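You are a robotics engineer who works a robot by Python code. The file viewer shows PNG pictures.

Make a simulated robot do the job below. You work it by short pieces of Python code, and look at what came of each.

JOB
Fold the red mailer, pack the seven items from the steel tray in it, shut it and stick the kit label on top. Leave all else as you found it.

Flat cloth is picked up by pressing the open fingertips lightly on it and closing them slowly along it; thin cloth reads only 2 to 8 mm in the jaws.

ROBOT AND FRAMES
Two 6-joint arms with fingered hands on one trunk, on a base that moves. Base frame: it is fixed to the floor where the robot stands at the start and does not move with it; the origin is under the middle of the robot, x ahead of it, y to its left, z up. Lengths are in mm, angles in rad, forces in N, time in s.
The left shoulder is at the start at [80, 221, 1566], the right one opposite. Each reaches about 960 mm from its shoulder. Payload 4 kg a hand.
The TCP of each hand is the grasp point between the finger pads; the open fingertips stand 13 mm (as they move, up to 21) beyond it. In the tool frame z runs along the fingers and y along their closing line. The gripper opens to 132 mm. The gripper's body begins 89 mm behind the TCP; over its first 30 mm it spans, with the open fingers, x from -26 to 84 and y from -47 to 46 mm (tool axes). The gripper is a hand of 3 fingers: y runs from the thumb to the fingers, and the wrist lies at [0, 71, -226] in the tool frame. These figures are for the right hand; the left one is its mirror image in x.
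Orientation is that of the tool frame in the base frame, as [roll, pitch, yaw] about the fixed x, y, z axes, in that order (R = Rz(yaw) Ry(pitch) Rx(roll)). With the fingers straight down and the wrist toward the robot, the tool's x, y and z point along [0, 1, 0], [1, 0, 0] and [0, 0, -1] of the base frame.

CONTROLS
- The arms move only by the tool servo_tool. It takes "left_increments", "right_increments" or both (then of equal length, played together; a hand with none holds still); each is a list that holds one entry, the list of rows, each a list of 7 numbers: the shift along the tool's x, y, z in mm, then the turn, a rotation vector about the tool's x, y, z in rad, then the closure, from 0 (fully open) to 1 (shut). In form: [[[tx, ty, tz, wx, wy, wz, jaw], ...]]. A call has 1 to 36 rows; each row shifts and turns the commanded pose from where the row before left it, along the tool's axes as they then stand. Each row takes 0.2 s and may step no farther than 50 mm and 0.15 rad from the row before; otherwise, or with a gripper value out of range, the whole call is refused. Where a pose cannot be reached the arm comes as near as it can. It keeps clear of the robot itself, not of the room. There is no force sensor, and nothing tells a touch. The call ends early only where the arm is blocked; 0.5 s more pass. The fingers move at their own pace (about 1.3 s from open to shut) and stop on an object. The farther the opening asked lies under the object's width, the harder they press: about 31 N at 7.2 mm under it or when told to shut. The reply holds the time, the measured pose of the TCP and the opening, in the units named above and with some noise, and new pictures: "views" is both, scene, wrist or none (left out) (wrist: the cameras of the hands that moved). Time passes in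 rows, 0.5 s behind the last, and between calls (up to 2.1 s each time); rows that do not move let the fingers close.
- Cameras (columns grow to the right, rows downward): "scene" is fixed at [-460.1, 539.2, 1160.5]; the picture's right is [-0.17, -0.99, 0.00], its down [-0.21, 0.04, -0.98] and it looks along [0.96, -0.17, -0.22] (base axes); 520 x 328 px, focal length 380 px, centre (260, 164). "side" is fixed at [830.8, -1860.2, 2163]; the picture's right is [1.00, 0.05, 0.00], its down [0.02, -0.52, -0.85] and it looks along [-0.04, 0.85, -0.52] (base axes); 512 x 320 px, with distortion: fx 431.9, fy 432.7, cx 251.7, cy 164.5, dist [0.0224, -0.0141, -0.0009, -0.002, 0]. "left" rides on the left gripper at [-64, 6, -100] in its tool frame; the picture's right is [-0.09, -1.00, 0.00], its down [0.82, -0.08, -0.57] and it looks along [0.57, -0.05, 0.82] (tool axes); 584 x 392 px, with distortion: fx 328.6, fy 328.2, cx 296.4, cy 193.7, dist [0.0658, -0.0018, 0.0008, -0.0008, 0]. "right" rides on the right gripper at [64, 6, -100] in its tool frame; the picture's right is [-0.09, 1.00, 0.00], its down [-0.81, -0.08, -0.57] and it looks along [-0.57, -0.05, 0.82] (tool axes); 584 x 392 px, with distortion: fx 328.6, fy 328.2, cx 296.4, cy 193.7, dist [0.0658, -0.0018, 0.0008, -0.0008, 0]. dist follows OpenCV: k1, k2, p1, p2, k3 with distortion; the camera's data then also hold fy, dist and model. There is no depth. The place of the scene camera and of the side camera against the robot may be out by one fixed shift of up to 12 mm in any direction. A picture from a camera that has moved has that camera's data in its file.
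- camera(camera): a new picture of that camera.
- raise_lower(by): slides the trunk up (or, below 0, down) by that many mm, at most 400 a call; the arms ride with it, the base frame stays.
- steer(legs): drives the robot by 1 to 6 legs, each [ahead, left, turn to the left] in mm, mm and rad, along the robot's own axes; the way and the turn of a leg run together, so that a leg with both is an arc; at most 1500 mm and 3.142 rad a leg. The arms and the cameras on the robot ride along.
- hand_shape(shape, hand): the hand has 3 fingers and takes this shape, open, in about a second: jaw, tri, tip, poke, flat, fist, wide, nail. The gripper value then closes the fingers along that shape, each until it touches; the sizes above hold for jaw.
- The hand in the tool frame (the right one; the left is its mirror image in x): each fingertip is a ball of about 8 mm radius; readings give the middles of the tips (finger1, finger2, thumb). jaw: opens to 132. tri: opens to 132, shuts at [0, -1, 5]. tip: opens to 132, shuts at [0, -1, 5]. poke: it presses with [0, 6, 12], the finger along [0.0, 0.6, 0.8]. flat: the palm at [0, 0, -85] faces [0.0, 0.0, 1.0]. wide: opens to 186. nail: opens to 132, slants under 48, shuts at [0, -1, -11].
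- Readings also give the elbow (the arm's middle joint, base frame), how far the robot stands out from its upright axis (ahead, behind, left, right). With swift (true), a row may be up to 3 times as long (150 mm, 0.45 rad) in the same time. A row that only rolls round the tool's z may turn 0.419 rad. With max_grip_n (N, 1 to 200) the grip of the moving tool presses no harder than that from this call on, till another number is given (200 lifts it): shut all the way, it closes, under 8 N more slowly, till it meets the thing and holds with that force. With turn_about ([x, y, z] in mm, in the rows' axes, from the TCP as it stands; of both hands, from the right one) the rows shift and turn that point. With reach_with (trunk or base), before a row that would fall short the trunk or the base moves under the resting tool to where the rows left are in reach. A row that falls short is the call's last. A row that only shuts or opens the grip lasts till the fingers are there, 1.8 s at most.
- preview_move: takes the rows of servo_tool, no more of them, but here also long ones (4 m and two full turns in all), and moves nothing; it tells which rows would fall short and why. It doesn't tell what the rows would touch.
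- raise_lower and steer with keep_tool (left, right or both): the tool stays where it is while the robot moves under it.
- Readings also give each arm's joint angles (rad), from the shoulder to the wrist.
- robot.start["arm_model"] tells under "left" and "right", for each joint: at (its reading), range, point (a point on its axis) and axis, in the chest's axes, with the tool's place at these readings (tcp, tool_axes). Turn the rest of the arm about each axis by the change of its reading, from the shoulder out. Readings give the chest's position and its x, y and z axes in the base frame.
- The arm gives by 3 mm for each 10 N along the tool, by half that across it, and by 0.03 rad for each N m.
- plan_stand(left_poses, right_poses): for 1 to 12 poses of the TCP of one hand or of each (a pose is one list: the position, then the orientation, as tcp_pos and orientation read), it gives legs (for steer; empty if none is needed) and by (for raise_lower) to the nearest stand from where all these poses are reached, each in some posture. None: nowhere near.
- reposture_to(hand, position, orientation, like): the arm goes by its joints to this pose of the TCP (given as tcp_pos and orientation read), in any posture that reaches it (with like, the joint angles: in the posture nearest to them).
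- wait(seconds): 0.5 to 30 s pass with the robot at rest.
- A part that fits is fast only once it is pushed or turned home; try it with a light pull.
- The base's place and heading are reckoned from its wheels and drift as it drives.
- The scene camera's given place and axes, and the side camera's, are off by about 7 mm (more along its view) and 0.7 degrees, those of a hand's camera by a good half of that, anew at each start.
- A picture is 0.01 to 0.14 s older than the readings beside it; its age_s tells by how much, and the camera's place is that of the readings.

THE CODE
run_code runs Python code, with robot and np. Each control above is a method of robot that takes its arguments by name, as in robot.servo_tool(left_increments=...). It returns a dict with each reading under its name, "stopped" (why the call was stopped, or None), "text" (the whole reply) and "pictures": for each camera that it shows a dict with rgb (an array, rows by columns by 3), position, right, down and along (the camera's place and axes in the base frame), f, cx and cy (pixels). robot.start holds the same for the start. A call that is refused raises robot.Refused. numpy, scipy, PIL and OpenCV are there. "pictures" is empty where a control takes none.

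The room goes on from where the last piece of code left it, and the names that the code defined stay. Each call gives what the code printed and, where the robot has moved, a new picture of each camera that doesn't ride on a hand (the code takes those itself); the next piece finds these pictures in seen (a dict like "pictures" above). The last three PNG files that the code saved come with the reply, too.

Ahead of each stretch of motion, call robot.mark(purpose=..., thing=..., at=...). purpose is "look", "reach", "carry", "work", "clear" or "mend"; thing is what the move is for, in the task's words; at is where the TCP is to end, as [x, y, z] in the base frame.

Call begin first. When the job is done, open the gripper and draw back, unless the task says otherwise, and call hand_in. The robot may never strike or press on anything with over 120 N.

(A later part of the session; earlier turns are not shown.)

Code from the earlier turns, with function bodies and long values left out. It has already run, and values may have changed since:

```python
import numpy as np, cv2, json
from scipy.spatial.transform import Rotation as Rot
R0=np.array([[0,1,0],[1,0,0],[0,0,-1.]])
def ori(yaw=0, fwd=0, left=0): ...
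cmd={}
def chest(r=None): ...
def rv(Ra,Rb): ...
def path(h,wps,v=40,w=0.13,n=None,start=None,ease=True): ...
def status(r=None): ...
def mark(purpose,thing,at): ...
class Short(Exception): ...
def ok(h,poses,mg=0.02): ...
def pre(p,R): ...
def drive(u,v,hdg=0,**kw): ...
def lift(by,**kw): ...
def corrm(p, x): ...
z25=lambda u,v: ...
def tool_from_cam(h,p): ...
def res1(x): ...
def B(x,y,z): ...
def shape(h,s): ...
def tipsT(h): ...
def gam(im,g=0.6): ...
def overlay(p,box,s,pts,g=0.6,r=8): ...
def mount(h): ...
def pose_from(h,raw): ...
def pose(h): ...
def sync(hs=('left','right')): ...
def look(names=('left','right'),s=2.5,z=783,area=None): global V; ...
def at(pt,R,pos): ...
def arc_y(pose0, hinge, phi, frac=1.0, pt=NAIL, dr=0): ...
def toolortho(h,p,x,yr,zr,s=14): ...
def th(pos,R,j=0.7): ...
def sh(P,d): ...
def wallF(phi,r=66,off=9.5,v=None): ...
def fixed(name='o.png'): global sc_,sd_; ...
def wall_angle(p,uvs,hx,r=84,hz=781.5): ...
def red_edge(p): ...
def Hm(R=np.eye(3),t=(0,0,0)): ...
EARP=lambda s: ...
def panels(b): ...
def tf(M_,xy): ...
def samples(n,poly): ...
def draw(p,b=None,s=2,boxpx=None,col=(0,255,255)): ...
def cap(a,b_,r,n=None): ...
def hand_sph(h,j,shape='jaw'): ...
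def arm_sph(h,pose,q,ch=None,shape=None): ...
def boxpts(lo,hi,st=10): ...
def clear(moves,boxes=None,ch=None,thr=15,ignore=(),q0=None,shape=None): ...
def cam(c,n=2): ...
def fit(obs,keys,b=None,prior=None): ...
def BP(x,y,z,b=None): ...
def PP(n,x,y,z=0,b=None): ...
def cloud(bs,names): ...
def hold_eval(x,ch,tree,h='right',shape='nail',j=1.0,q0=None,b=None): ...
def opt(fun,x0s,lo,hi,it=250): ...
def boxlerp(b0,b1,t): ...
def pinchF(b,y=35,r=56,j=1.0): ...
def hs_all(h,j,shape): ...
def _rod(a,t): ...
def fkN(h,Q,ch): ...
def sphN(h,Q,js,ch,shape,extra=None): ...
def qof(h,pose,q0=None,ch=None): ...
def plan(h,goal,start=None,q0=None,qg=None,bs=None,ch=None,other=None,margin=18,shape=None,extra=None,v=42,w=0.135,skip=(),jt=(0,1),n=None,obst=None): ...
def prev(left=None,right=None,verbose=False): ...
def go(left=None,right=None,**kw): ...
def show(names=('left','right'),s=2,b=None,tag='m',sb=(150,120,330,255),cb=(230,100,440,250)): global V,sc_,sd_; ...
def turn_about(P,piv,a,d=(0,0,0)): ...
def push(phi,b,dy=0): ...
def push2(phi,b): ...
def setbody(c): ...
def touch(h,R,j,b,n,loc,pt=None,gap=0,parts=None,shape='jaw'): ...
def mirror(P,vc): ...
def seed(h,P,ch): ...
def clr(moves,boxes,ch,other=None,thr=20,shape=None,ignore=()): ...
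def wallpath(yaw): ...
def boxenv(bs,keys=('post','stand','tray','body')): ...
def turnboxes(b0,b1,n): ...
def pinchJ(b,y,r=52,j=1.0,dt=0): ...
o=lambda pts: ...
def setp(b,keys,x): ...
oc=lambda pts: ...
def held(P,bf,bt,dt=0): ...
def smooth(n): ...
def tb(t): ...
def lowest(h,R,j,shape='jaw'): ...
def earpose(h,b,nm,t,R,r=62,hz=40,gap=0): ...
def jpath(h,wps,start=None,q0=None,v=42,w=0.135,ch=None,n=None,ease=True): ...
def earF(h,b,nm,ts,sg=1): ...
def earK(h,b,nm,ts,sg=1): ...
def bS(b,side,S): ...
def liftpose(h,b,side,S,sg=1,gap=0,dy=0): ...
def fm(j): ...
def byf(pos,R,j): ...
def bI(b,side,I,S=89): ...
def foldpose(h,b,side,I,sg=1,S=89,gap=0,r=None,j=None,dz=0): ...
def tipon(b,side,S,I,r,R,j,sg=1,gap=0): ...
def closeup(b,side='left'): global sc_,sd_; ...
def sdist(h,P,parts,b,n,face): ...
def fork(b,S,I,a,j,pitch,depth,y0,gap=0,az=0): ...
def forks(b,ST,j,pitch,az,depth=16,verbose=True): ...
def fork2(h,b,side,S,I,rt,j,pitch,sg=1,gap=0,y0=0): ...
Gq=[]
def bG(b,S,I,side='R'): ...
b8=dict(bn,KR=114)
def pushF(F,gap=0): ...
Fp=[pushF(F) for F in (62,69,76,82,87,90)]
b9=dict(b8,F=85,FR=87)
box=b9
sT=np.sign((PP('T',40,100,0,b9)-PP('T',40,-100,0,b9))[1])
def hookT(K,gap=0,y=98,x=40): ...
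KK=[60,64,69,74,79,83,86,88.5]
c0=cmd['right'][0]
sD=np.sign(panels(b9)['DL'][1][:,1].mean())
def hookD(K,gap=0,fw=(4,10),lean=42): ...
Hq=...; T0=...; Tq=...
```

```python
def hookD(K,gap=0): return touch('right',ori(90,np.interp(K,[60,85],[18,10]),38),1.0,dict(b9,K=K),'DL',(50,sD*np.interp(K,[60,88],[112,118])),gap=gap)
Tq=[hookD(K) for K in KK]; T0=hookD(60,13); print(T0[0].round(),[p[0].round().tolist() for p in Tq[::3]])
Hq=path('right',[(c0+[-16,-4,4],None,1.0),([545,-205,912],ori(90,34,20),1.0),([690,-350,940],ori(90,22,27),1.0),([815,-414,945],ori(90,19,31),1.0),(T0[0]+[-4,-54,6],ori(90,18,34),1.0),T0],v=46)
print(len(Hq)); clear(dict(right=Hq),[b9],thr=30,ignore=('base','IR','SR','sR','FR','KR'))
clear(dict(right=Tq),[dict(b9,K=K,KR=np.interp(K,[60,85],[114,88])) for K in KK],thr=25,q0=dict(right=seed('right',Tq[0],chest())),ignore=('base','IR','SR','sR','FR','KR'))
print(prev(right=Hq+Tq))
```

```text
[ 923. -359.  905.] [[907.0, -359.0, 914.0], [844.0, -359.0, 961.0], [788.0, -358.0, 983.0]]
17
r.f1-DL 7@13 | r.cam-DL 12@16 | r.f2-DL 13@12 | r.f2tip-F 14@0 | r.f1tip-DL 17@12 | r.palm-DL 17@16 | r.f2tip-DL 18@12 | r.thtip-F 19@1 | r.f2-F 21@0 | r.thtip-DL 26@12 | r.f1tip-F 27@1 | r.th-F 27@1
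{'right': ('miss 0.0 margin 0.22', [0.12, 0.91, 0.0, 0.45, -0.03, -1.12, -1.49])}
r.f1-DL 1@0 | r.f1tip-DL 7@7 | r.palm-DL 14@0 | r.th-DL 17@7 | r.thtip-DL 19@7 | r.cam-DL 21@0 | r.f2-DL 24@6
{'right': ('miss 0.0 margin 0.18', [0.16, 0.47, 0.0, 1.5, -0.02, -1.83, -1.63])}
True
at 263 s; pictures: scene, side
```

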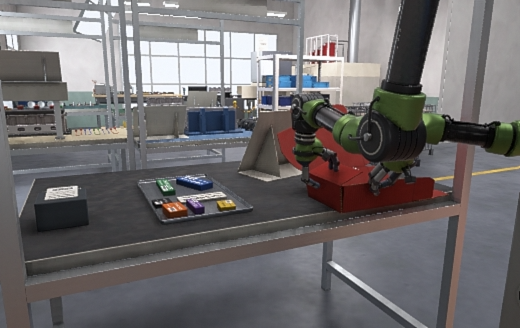

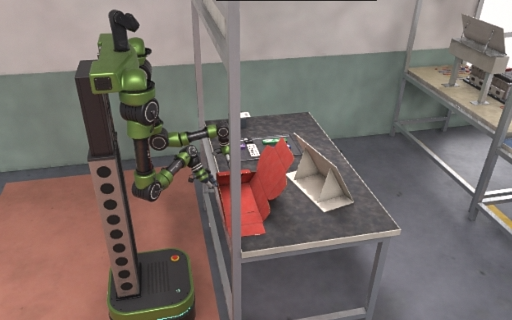

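```python
import inspect
print(box)
status()
```

```text
{'c': array([ 651.5, -176. ,  781.3]), 'a': -180.5, 'F': 85, 'K': 59.94924691113266, 'L': 0, 'T': 0, 'DL': 0, 'DR': 0, 'FL': 0, 'FR': 87, 'KL': 0, 'KR': 114, 'SL': 0, 'SR': 85.40043003215327, 'IL': 0, 'IR': 73.41955580586715, 'tilt': array([[1., 0., 0.],
       [0., 1., 0.],
       [0., 0., 1.]]), 'tx': 0.0, 'ty': 0.0}
left [651.7 -35.7 872.1] err [-0.2 -0.7  0.3] rot [ 0.  -0.1 -0. ] gap 59.2 q [-0.07  0.05  0.    1.74 -0.   -1.66 -1.4 ]
right [ 535.1 -128.4  847.5] err [ 0.4 -0.4 -0.8] rot [0.  0.1 0. ] gap 0.0 q [-0.91 -0.17  0.    1.86 -0.68 -1.77 -0.5 ]
t 251.8 chest [ 137.2 -135.  1423.4] stopped None
at 263 s; pictures: none, as the robot has not moved
```

```python
show(('left','right'),b=box)
```

```text
at 270 s; pictures: m1.png, m2.png
```

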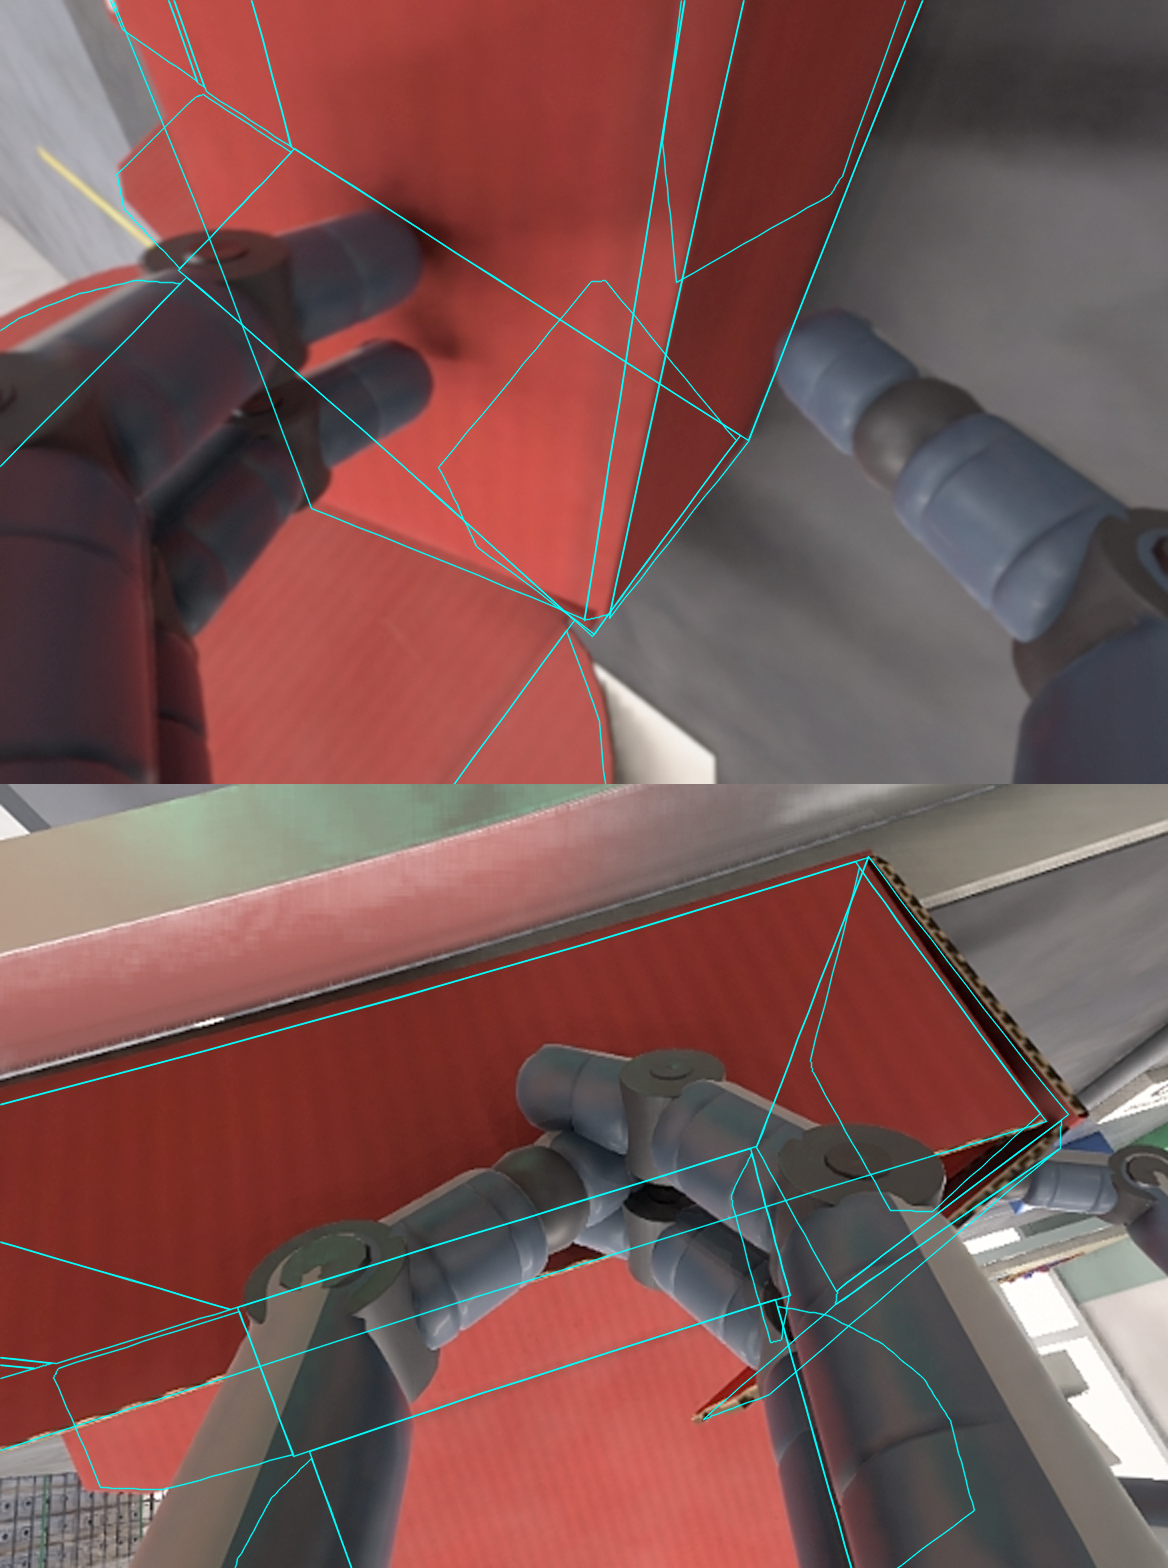

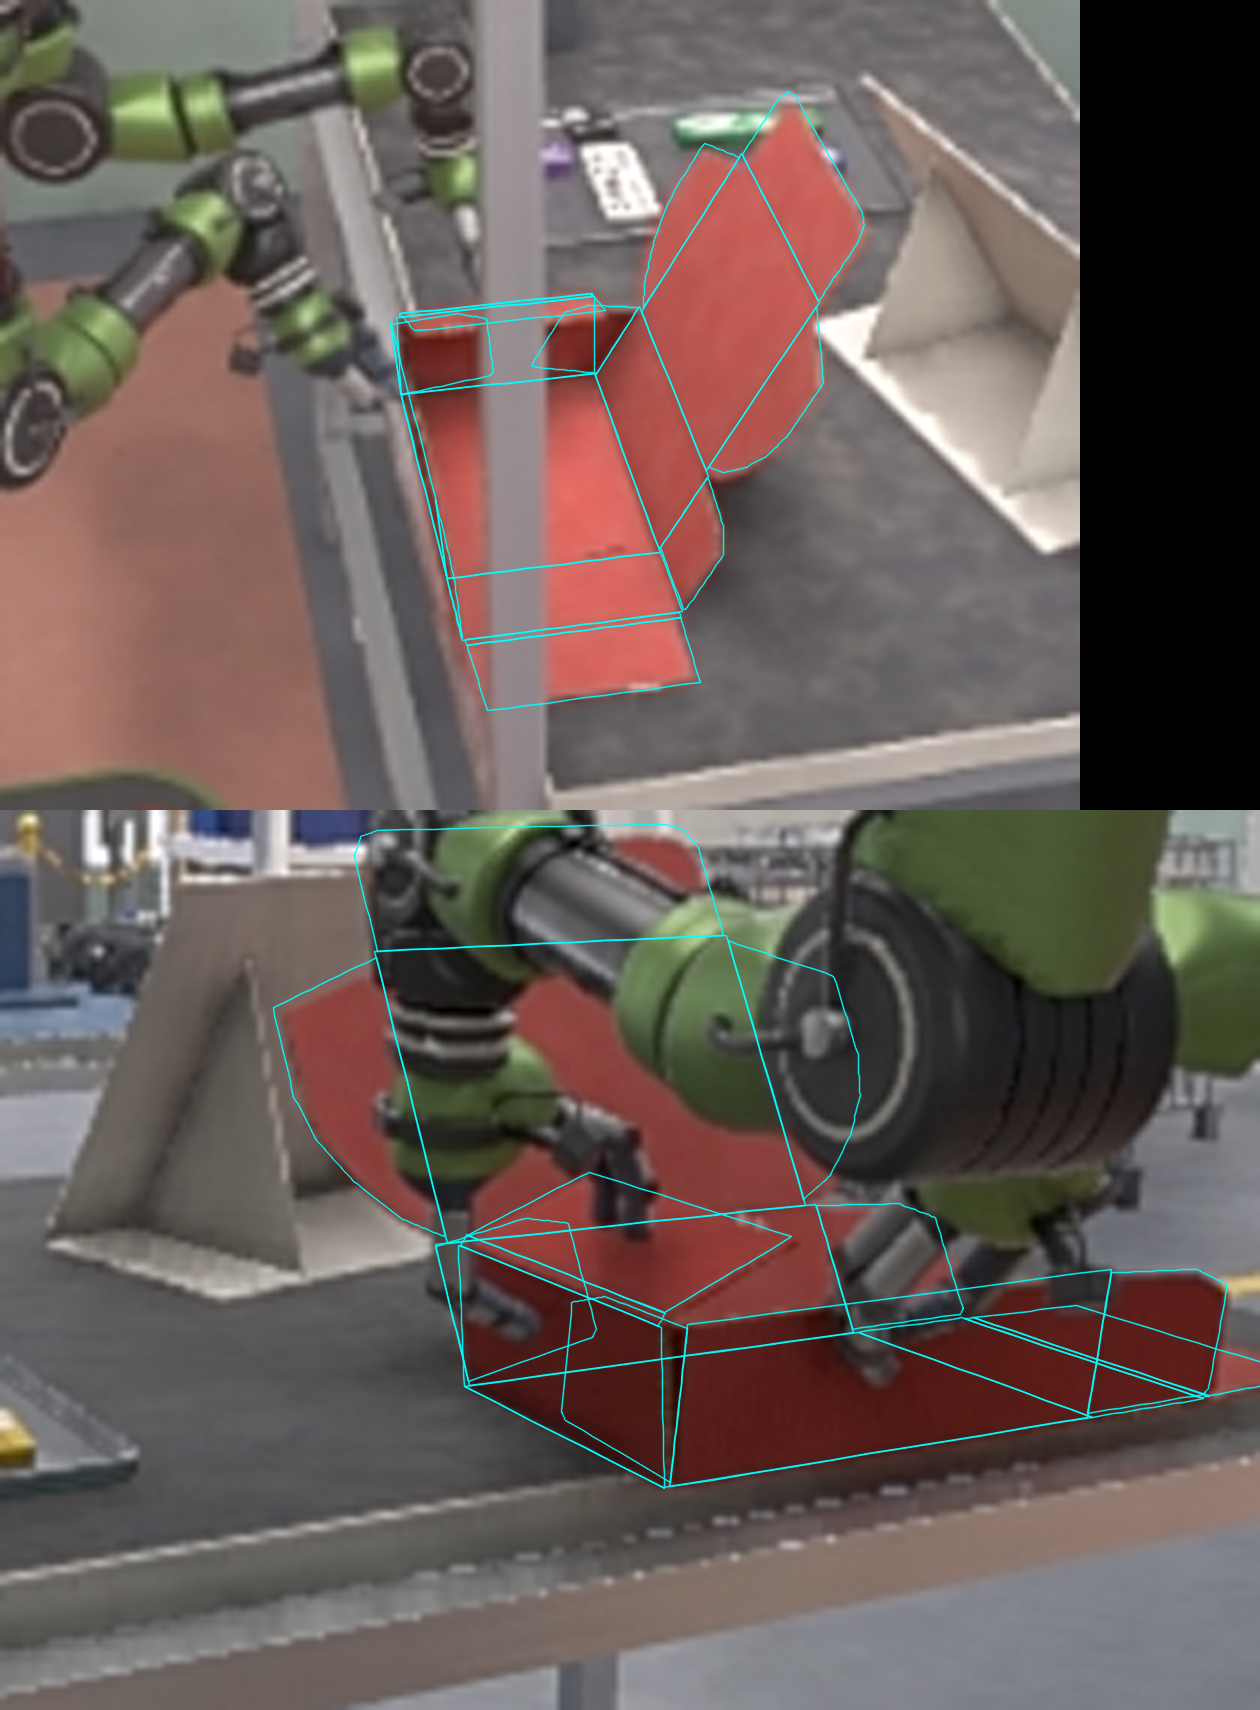

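```python
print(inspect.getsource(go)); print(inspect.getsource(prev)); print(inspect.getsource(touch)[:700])
def ang(R):
    # inverse of ori
    M_=R@R0.T; a=Rot.from_matrix(M_).as_euler('XYZ',degrees=True); return np.array([a[2],-a[1],a[0]]).round(1)
for i,P in enumerate(Hq): print(i,P[0].round(0),ang(P[1]),P[2])
for i,P in enumerate(Tq): print(i,P[0].round(0),ang(P[1]),P[2])
for i,P in enumerate(Gq): print(i,P[0].round(0),ang(P[1]),P[2])
print(sD, ang(cmd['left'][1]))
```

```text
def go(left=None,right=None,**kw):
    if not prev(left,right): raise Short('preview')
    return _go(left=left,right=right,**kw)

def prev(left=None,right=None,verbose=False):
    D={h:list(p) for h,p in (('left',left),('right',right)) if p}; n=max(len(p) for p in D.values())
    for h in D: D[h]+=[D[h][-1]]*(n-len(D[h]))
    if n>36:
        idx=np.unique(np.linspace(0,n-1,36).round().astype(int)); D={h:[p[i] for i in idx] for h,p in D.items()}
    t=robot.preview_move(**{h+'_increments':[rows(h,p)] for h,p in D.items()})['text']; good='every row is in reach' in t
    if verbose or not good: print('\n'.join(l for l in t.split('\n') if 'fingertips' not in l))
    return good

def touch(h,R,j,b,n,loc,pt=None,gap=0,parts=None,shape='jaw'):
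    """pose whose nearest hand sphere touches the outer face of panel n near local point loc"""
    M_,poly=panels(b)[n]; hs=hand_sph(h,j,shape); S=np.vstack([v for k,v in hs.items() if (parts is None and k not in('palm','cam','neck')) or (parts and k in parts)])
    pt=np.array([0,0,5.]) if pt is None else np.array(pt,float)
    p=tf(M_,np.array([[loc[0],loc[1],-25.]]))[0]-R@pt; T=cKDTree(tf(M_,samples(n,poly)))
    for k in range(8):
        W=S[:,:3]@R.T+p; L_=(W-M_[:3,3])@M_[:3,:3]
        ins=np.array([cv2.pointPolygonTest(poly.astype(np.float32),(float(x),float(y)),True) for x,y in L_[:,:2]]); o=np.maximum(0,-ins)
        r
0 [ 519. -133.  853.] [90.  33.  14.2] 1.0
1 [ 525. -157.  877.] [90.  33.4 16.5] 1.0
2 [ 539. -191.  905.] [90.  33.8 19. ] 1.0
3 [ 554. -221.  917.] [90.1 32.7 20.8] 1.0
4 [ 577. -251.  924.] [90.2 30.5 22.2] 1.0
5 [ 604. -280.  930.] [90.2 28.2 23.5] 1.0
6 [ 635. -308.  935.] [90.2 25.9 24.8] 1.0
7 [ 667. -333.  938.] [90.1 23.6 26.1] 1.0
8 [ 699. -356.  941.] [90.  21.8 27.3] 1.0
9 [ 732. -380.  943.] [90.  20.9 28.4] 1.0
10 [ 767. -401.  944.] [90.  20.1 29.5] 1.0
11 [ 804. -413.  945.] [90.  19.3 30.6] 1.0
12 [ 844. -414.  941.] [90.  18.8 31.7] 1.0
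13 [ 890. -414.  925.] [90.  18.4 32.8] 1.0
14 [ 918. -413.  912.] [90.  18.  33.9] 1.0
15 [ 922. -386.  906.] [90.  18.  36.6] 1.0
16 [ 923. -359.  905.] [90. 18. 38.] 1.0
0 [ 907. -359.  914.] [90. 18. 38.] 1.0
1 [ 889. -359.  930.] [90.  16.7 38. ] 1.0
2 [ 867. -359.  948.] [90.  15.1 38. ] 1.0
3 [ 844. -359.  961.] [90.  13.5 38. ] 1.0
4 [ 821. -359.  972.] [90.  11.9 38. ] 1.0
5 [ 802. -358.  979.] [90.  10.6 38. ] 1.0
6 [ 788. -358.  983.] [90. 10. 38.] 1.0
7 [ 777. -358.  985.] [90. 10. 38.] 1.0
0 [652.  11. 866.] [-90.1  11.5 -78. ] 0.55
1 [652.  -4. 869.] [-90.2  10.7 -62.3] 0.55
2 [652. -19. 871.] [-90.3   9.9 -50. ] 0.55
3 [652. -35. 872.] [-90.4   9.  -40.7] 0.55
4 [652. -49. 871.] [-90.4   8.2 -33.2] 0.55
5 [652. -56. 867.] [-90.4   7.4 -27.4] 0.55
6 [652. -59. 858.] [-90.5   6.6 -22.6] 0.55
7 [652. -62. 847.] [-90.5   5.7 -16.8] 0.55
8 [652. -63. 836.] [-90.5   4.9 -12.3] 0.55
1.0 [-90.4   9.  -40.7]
at 270 s; pictures: none, as the robot has not moved
```

```python
Hq2=[[P[0]+[0,-np.interp(i,[7,11,14,15,16],[0,12,12,5,0]),0],P[1],P[2]] for i,P in enumerate(Hq)]
clr(dict(right=Hq2),[box],chest(),other=dict(left=cmd['left']))
mark('reach','red mailer back wall',Hq2[-1][0])
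go(right=Hq2[:5]); status()
show(('left','right'),b=box)
```

```text
l.f1tip-IR 0@0 | l.f2tip-IR 4@16 | r.cam-DL 12@16 | l.thtip-SR 14@16 | r.f1-DL 14@16 | r.f2tip-F 14@0 | r.palm-DL 17@16 | l.f1-IR 18@0 | l.thtip-FR 19@0 | r.thtip-F 19@1
{'right': ('miss 0.0 margin 0.22', [0.12, 0.91, 0.0, 0.45, -0.03, -1.12, -1.49]), 'left': ('miss 0.0 margin 0.35', [-0.07, 0.06, 0.0, 1.72, -0.0, -1.66, -1.4])}
{"right joints allow a turn about the tool's z of": [0.873, -1.571]}
left [651.7 -35.4 871.6] err [-0.2 -0.3 -0.2] rot [-0.  -0.1 -0.1] gap 59.2 q [-0.07  0.05  0.    1.74 -0.   -1.66 -1.4 ]
right [ 574.8 -250.7  925. ] err [-1.9 -0.1  0.5] rot [0.5 0.1 0. ] gap 0.0 q [-0.38 -0.3   0.    2.21 -0.48 -1.63 -1.01]
t 272.5 chest [ 137.1 -134.5 1423.6] stopped None
left [651.7 -35.4 871.6] err [-0.2 -0.3 -0.2] rot [-0.  -0.1 -0.1] gap 59.2 q [-0.07  0.05  0.    1.74 -0.   -1.66 -1.4 ]
right [ 574.8 -250.7  925. ] err [-1.9 -0.1  0.5] rot [0.5 0.1 0. ] gap 0.0 q [-0.38 -0.3   0.    2.21 -0.48 -1.63 -1.01]
t 272.5 chest [ 137.1 -134.5 1423.6] stopped None
at 279 s; pictures: scene, side, m1.png, m2.png
```

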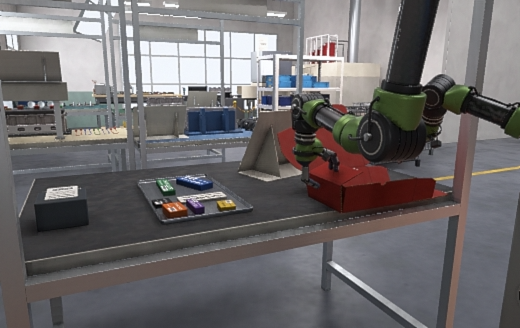

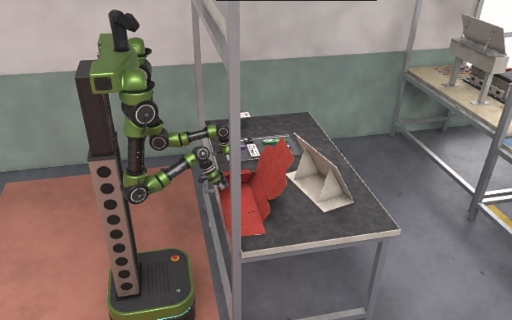

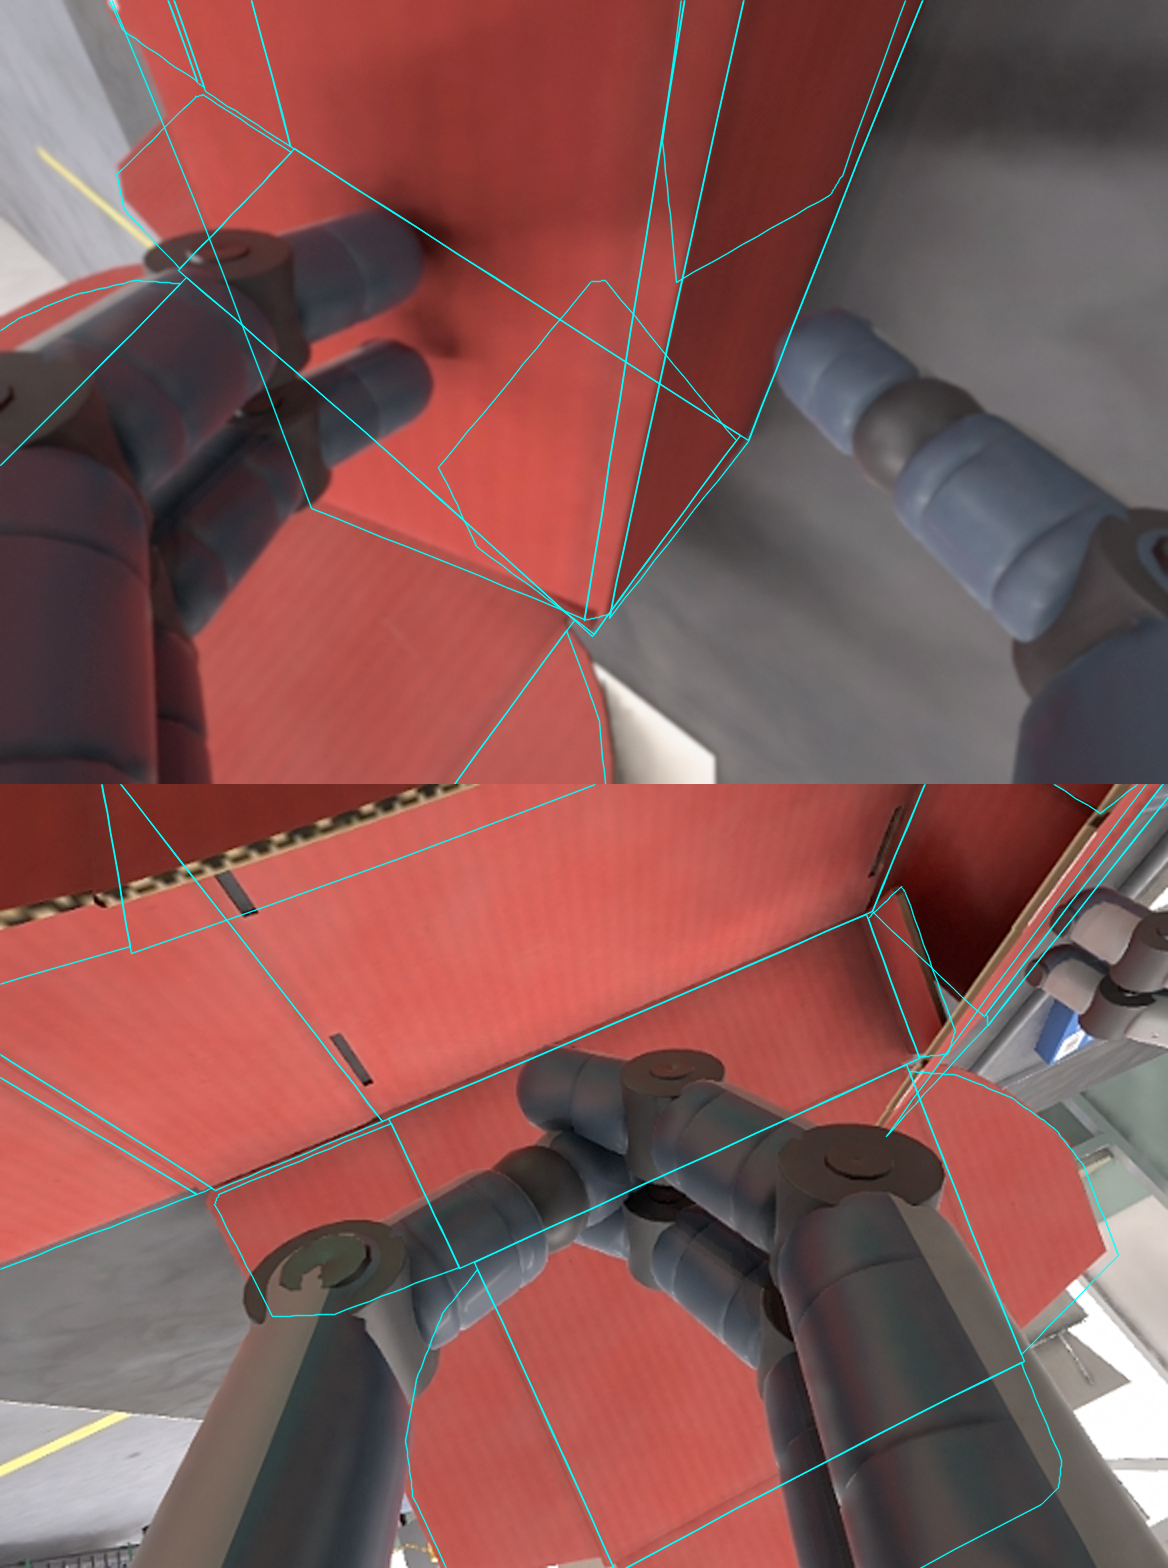

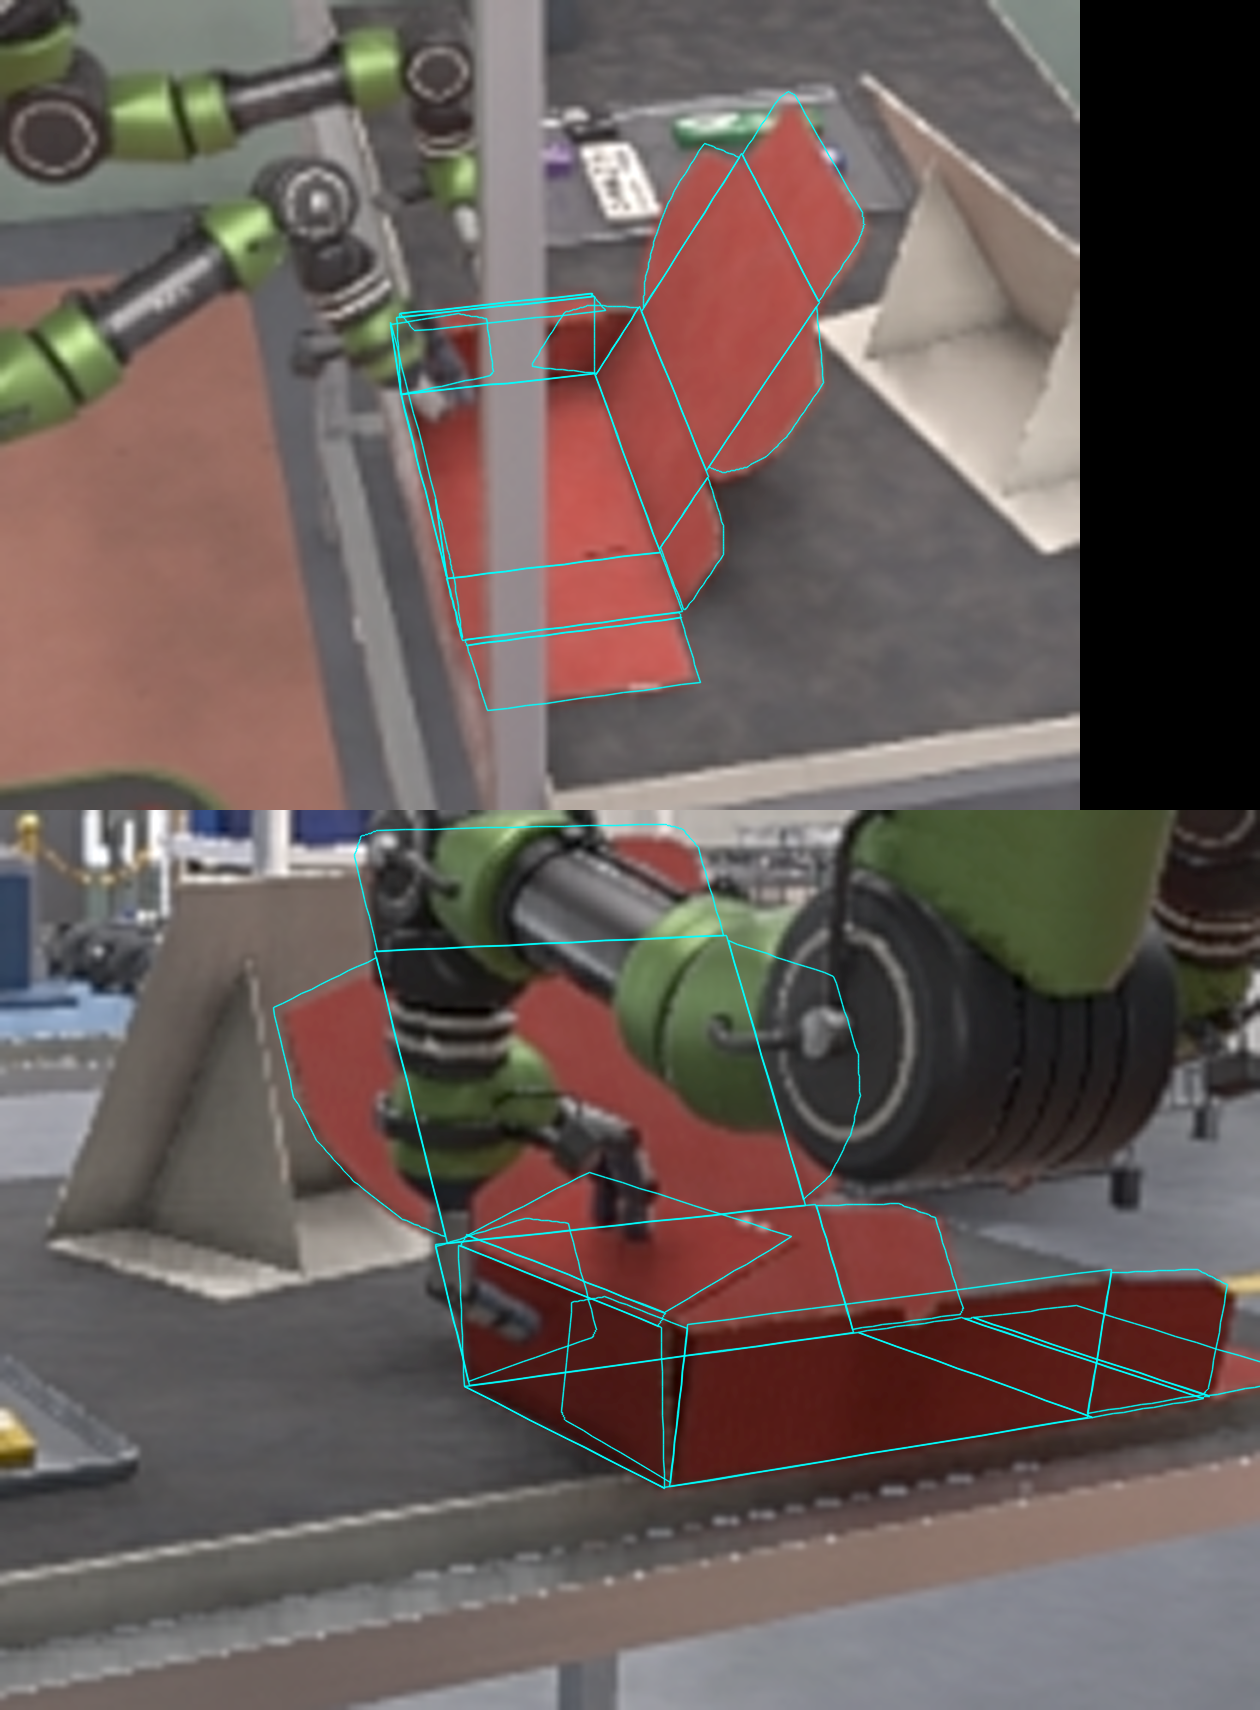

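```python
go(right=Hq2[5:])
mark('work','red mailer back wall',Tq[-1][0])
go(right=Tq[:6]); status()
bb=dict(box,K=82,KR=100)
show(('left','right'),b=bb)
```

```text
{"right joints allow a turn about the tool's z of": [0.175, -1.222]}
left [651.8 -35.8 871.6] err [-0.1 -0.8 -0.2] rot [-0.1 -0.   0. ] gap 59.1 q [-0.07  0.05  0.    1.74 -0.   -1.66 -1.4 ]
right [ 924.5 -359.5  904. ] err [ 1.8 -0.2 -1. ] rot [-0.  -0.1 -0.1] gap 0.0 q [ 0.12  0.85  0.    0.57 -0.03 -1.18 -1.48]
t 284.3 chest [ 140.5 -134.7 1423.6] stopped None
{"right joints allow a turn about the tool's z of": [0.349, -1.396]}
left [651.5 -37.1 872.3] err [-0.5 -2.   0.5] rot [ 0.  -0.1 -0. ] gap 59.1 q [-0.07  0.05  0.    1.74 -0.   -1.66 -1.4 ]
right [ 800.5 -359.6  980.3] err [-1.7 -1.2  1.2] rot [-0.  -0.2  0.2] gap 0.0 q [ 0.15  0.51  0.    1.43 -0.02 -1.78 -1.62]
t 286.8 chest [ 139.6 -135.3 1424.1] stopped None
left [651.5 -37.1 872.3] err [-0.5 -2.   0.5] rot [ 0.  -0.1 -0. ] gap 59.1 q [-0.07  0.05  0.    1.74 -0.   -1.66 -1.4 ]
right [ 800.5 -359.6  980.3] err [-1.7 -1.2  1.2] rot [-0.  -0.2  0.2] gap 0.0 q [ 0.15  0.51  0.    1.43 -0.02 -1.78 -1.62]
t 286.8 chest [ 139.6 -135.3 1424.1] stopped None
at 293 s; pictures: scene, side, m1.png, m2.png
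```

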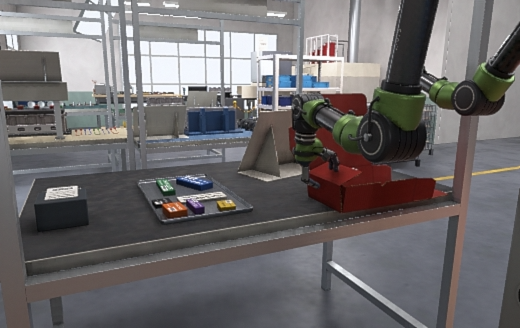

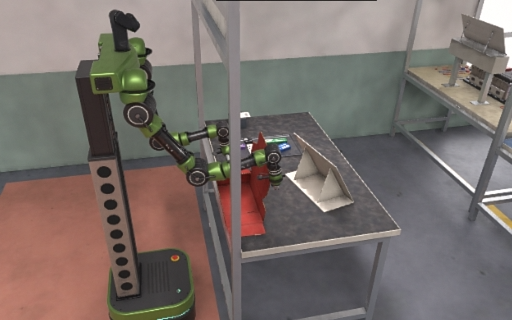

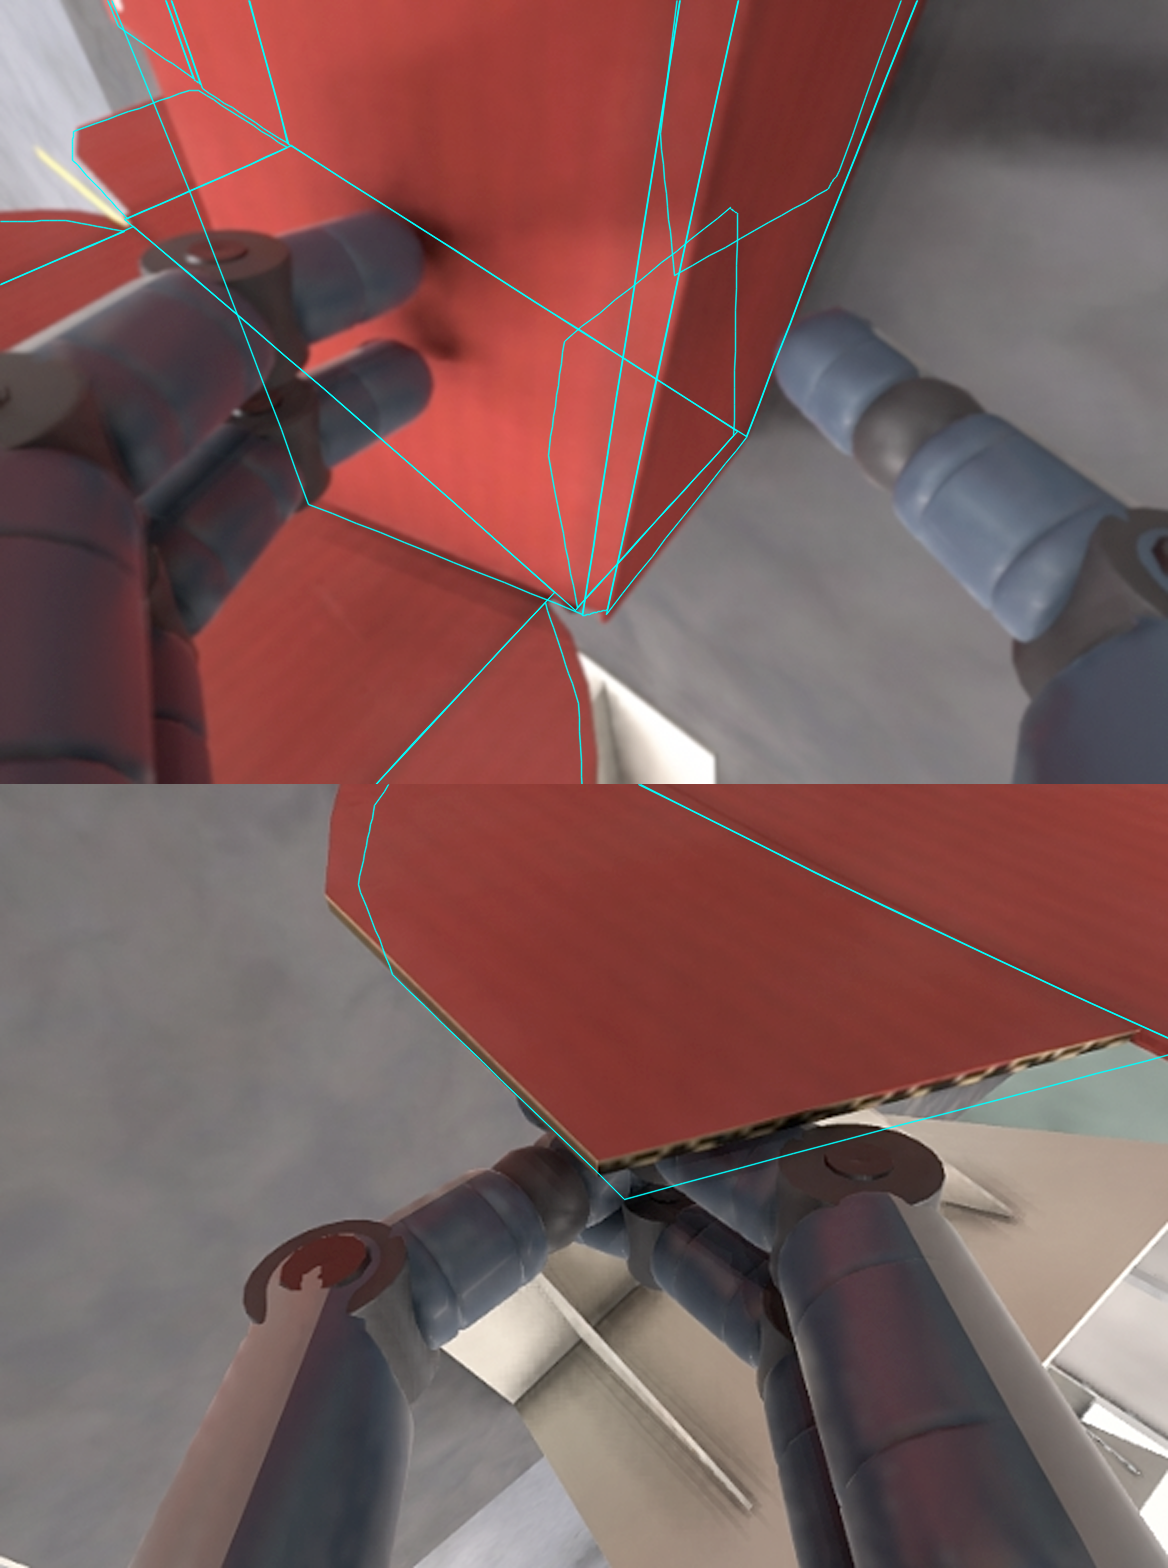

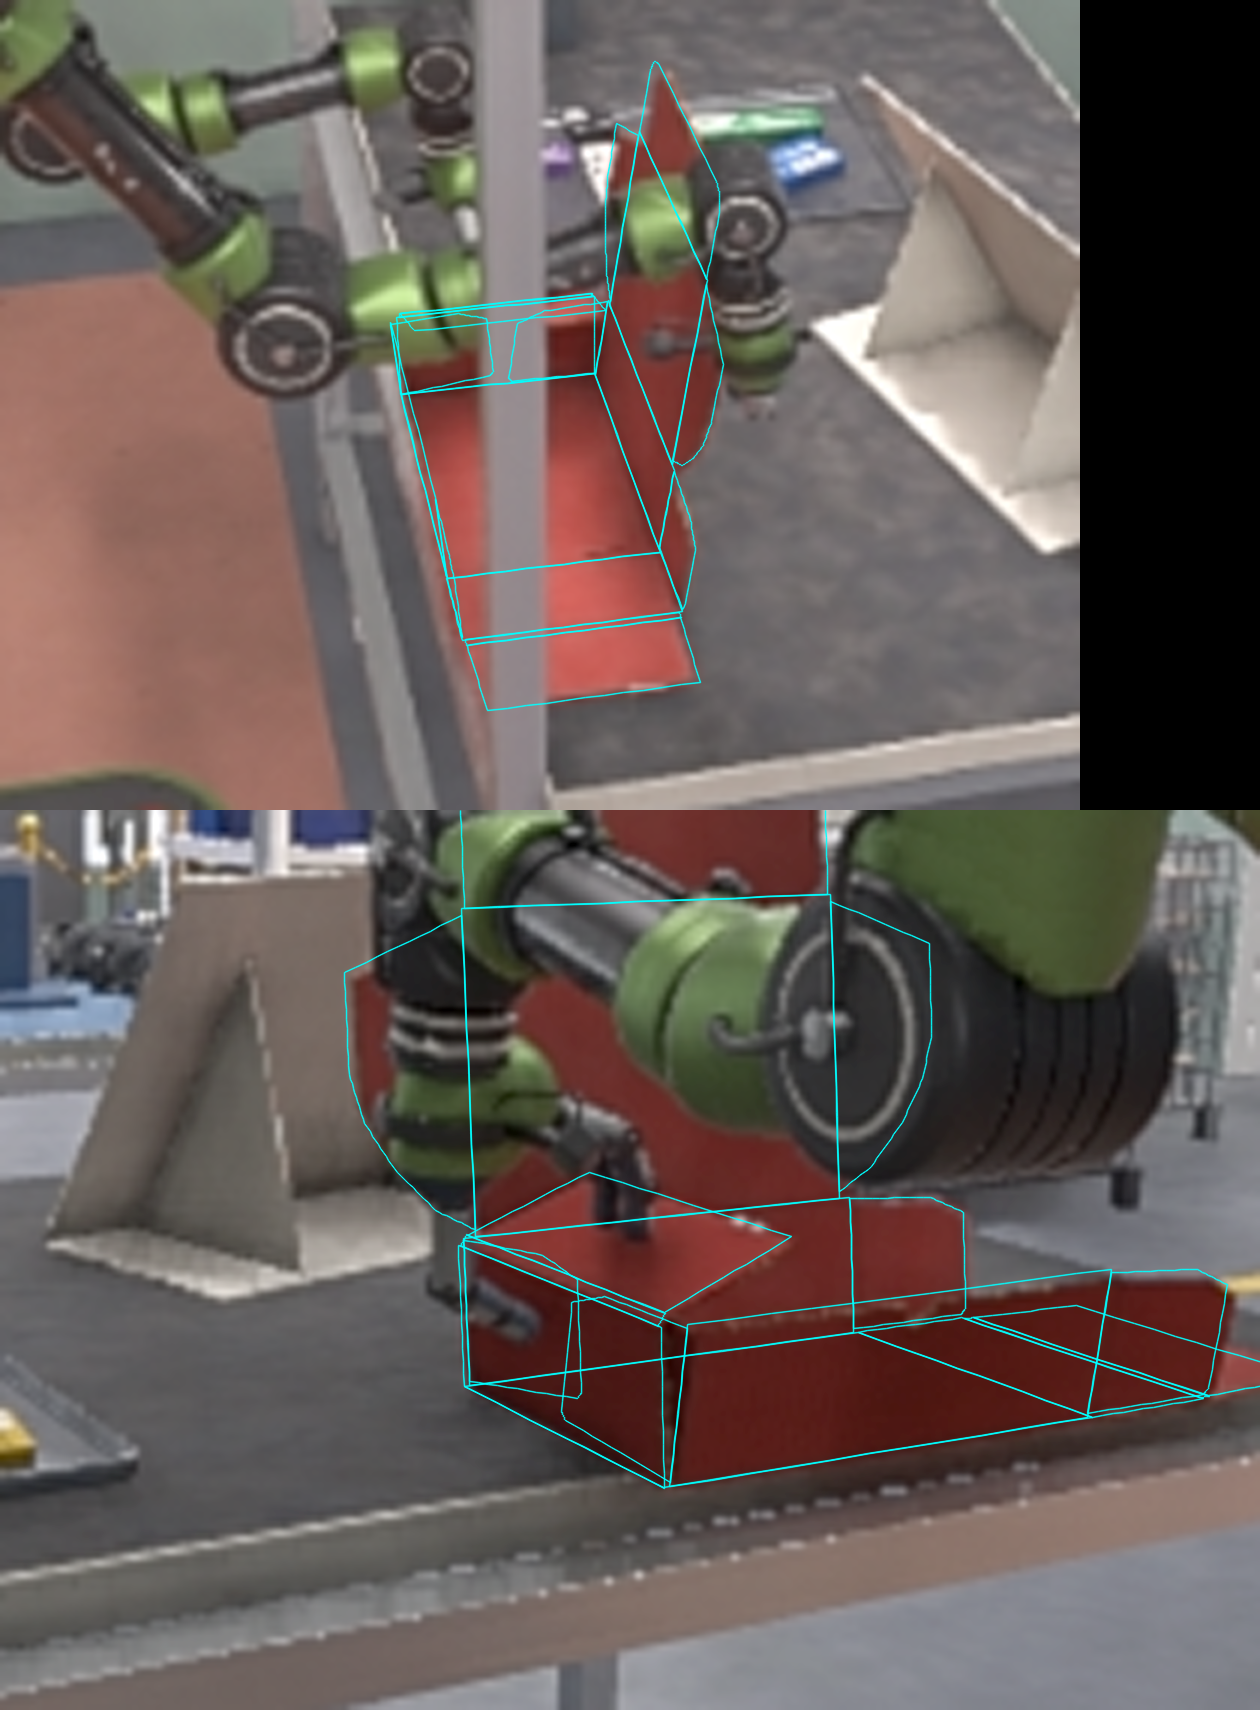

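```python
go(right=Tq[6:])
mark('work','red mailer left wall',Gq[5][0])
go(left=Gq[4:6]); status()
bb=dict(box,K=88,KR=90,FR=90,SR=87,IR=92,F=87)
show(('left','right'),b=bb)
```

```text
{"right joints allow a turn about the tool's z of": [0.175, -1.396]}
left [651.4 -37.  872.4] err [-0.5 -1.9  0.6] rot [ 0.  -0.1 -0. ] gap 59.3 q [-0.07  0.05  0.    1.74 -0.   -1.66 -1.4 ]
right [ 777.6 -359.6  985.1] err [ 0.7 -1.5 -0.2] rot [ 0.2 -0.1 -0.3] gap 0.0 q [ 0.16  0.45  0.    1.53 -0.02 -1.84 -1.62]
t 296.2 chest [ 139.4 -135.1 1424.1] stopped None
{"left joints allow a turn about the tool's z of": [1.571, -0.349]}
left [652.6 -57.7 867.5] err [ 0.7 -2.   0.8] rot [-0.2 -0.3 -0.2] gap 59.3 q [-0.25  0.1   0.    1.72 -0.24 -1.75 -1.31]
right [ 777.7 -359.7  985. ] err [ 0.8 -1.5 -0.3] rot [ 0.2 -0.1 -0.2] gap 0.0 q [ 0.16  0.45  0.    1.53 -0.02 -1.84 -1.62]
t 297.9 chest [ 139.7 -135.5 1424.1] stopped None
left [652.6 -57.7 867.5] err [ 0.7 -2.   0.8] rot [-0.2 -0.3 -0.2] gap 59.3 q [-0.25  0.1   0.    1.72 -0.24 -1.75 -1.31]
right [ 777.7 -359.7  985. ] err [ 0.8 -1.5 -0.3] rot [ 0.2 -0.1 -0.2] gap 0.0 q [ 0.16  0.45  0.    1.53 -0.02 -1.84 -1.62]
t 297.9 chest [ 139.7 -135.5 1424.1] stopped None
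at 304 s; pictures: scene, side, m1.png, m2.png
```

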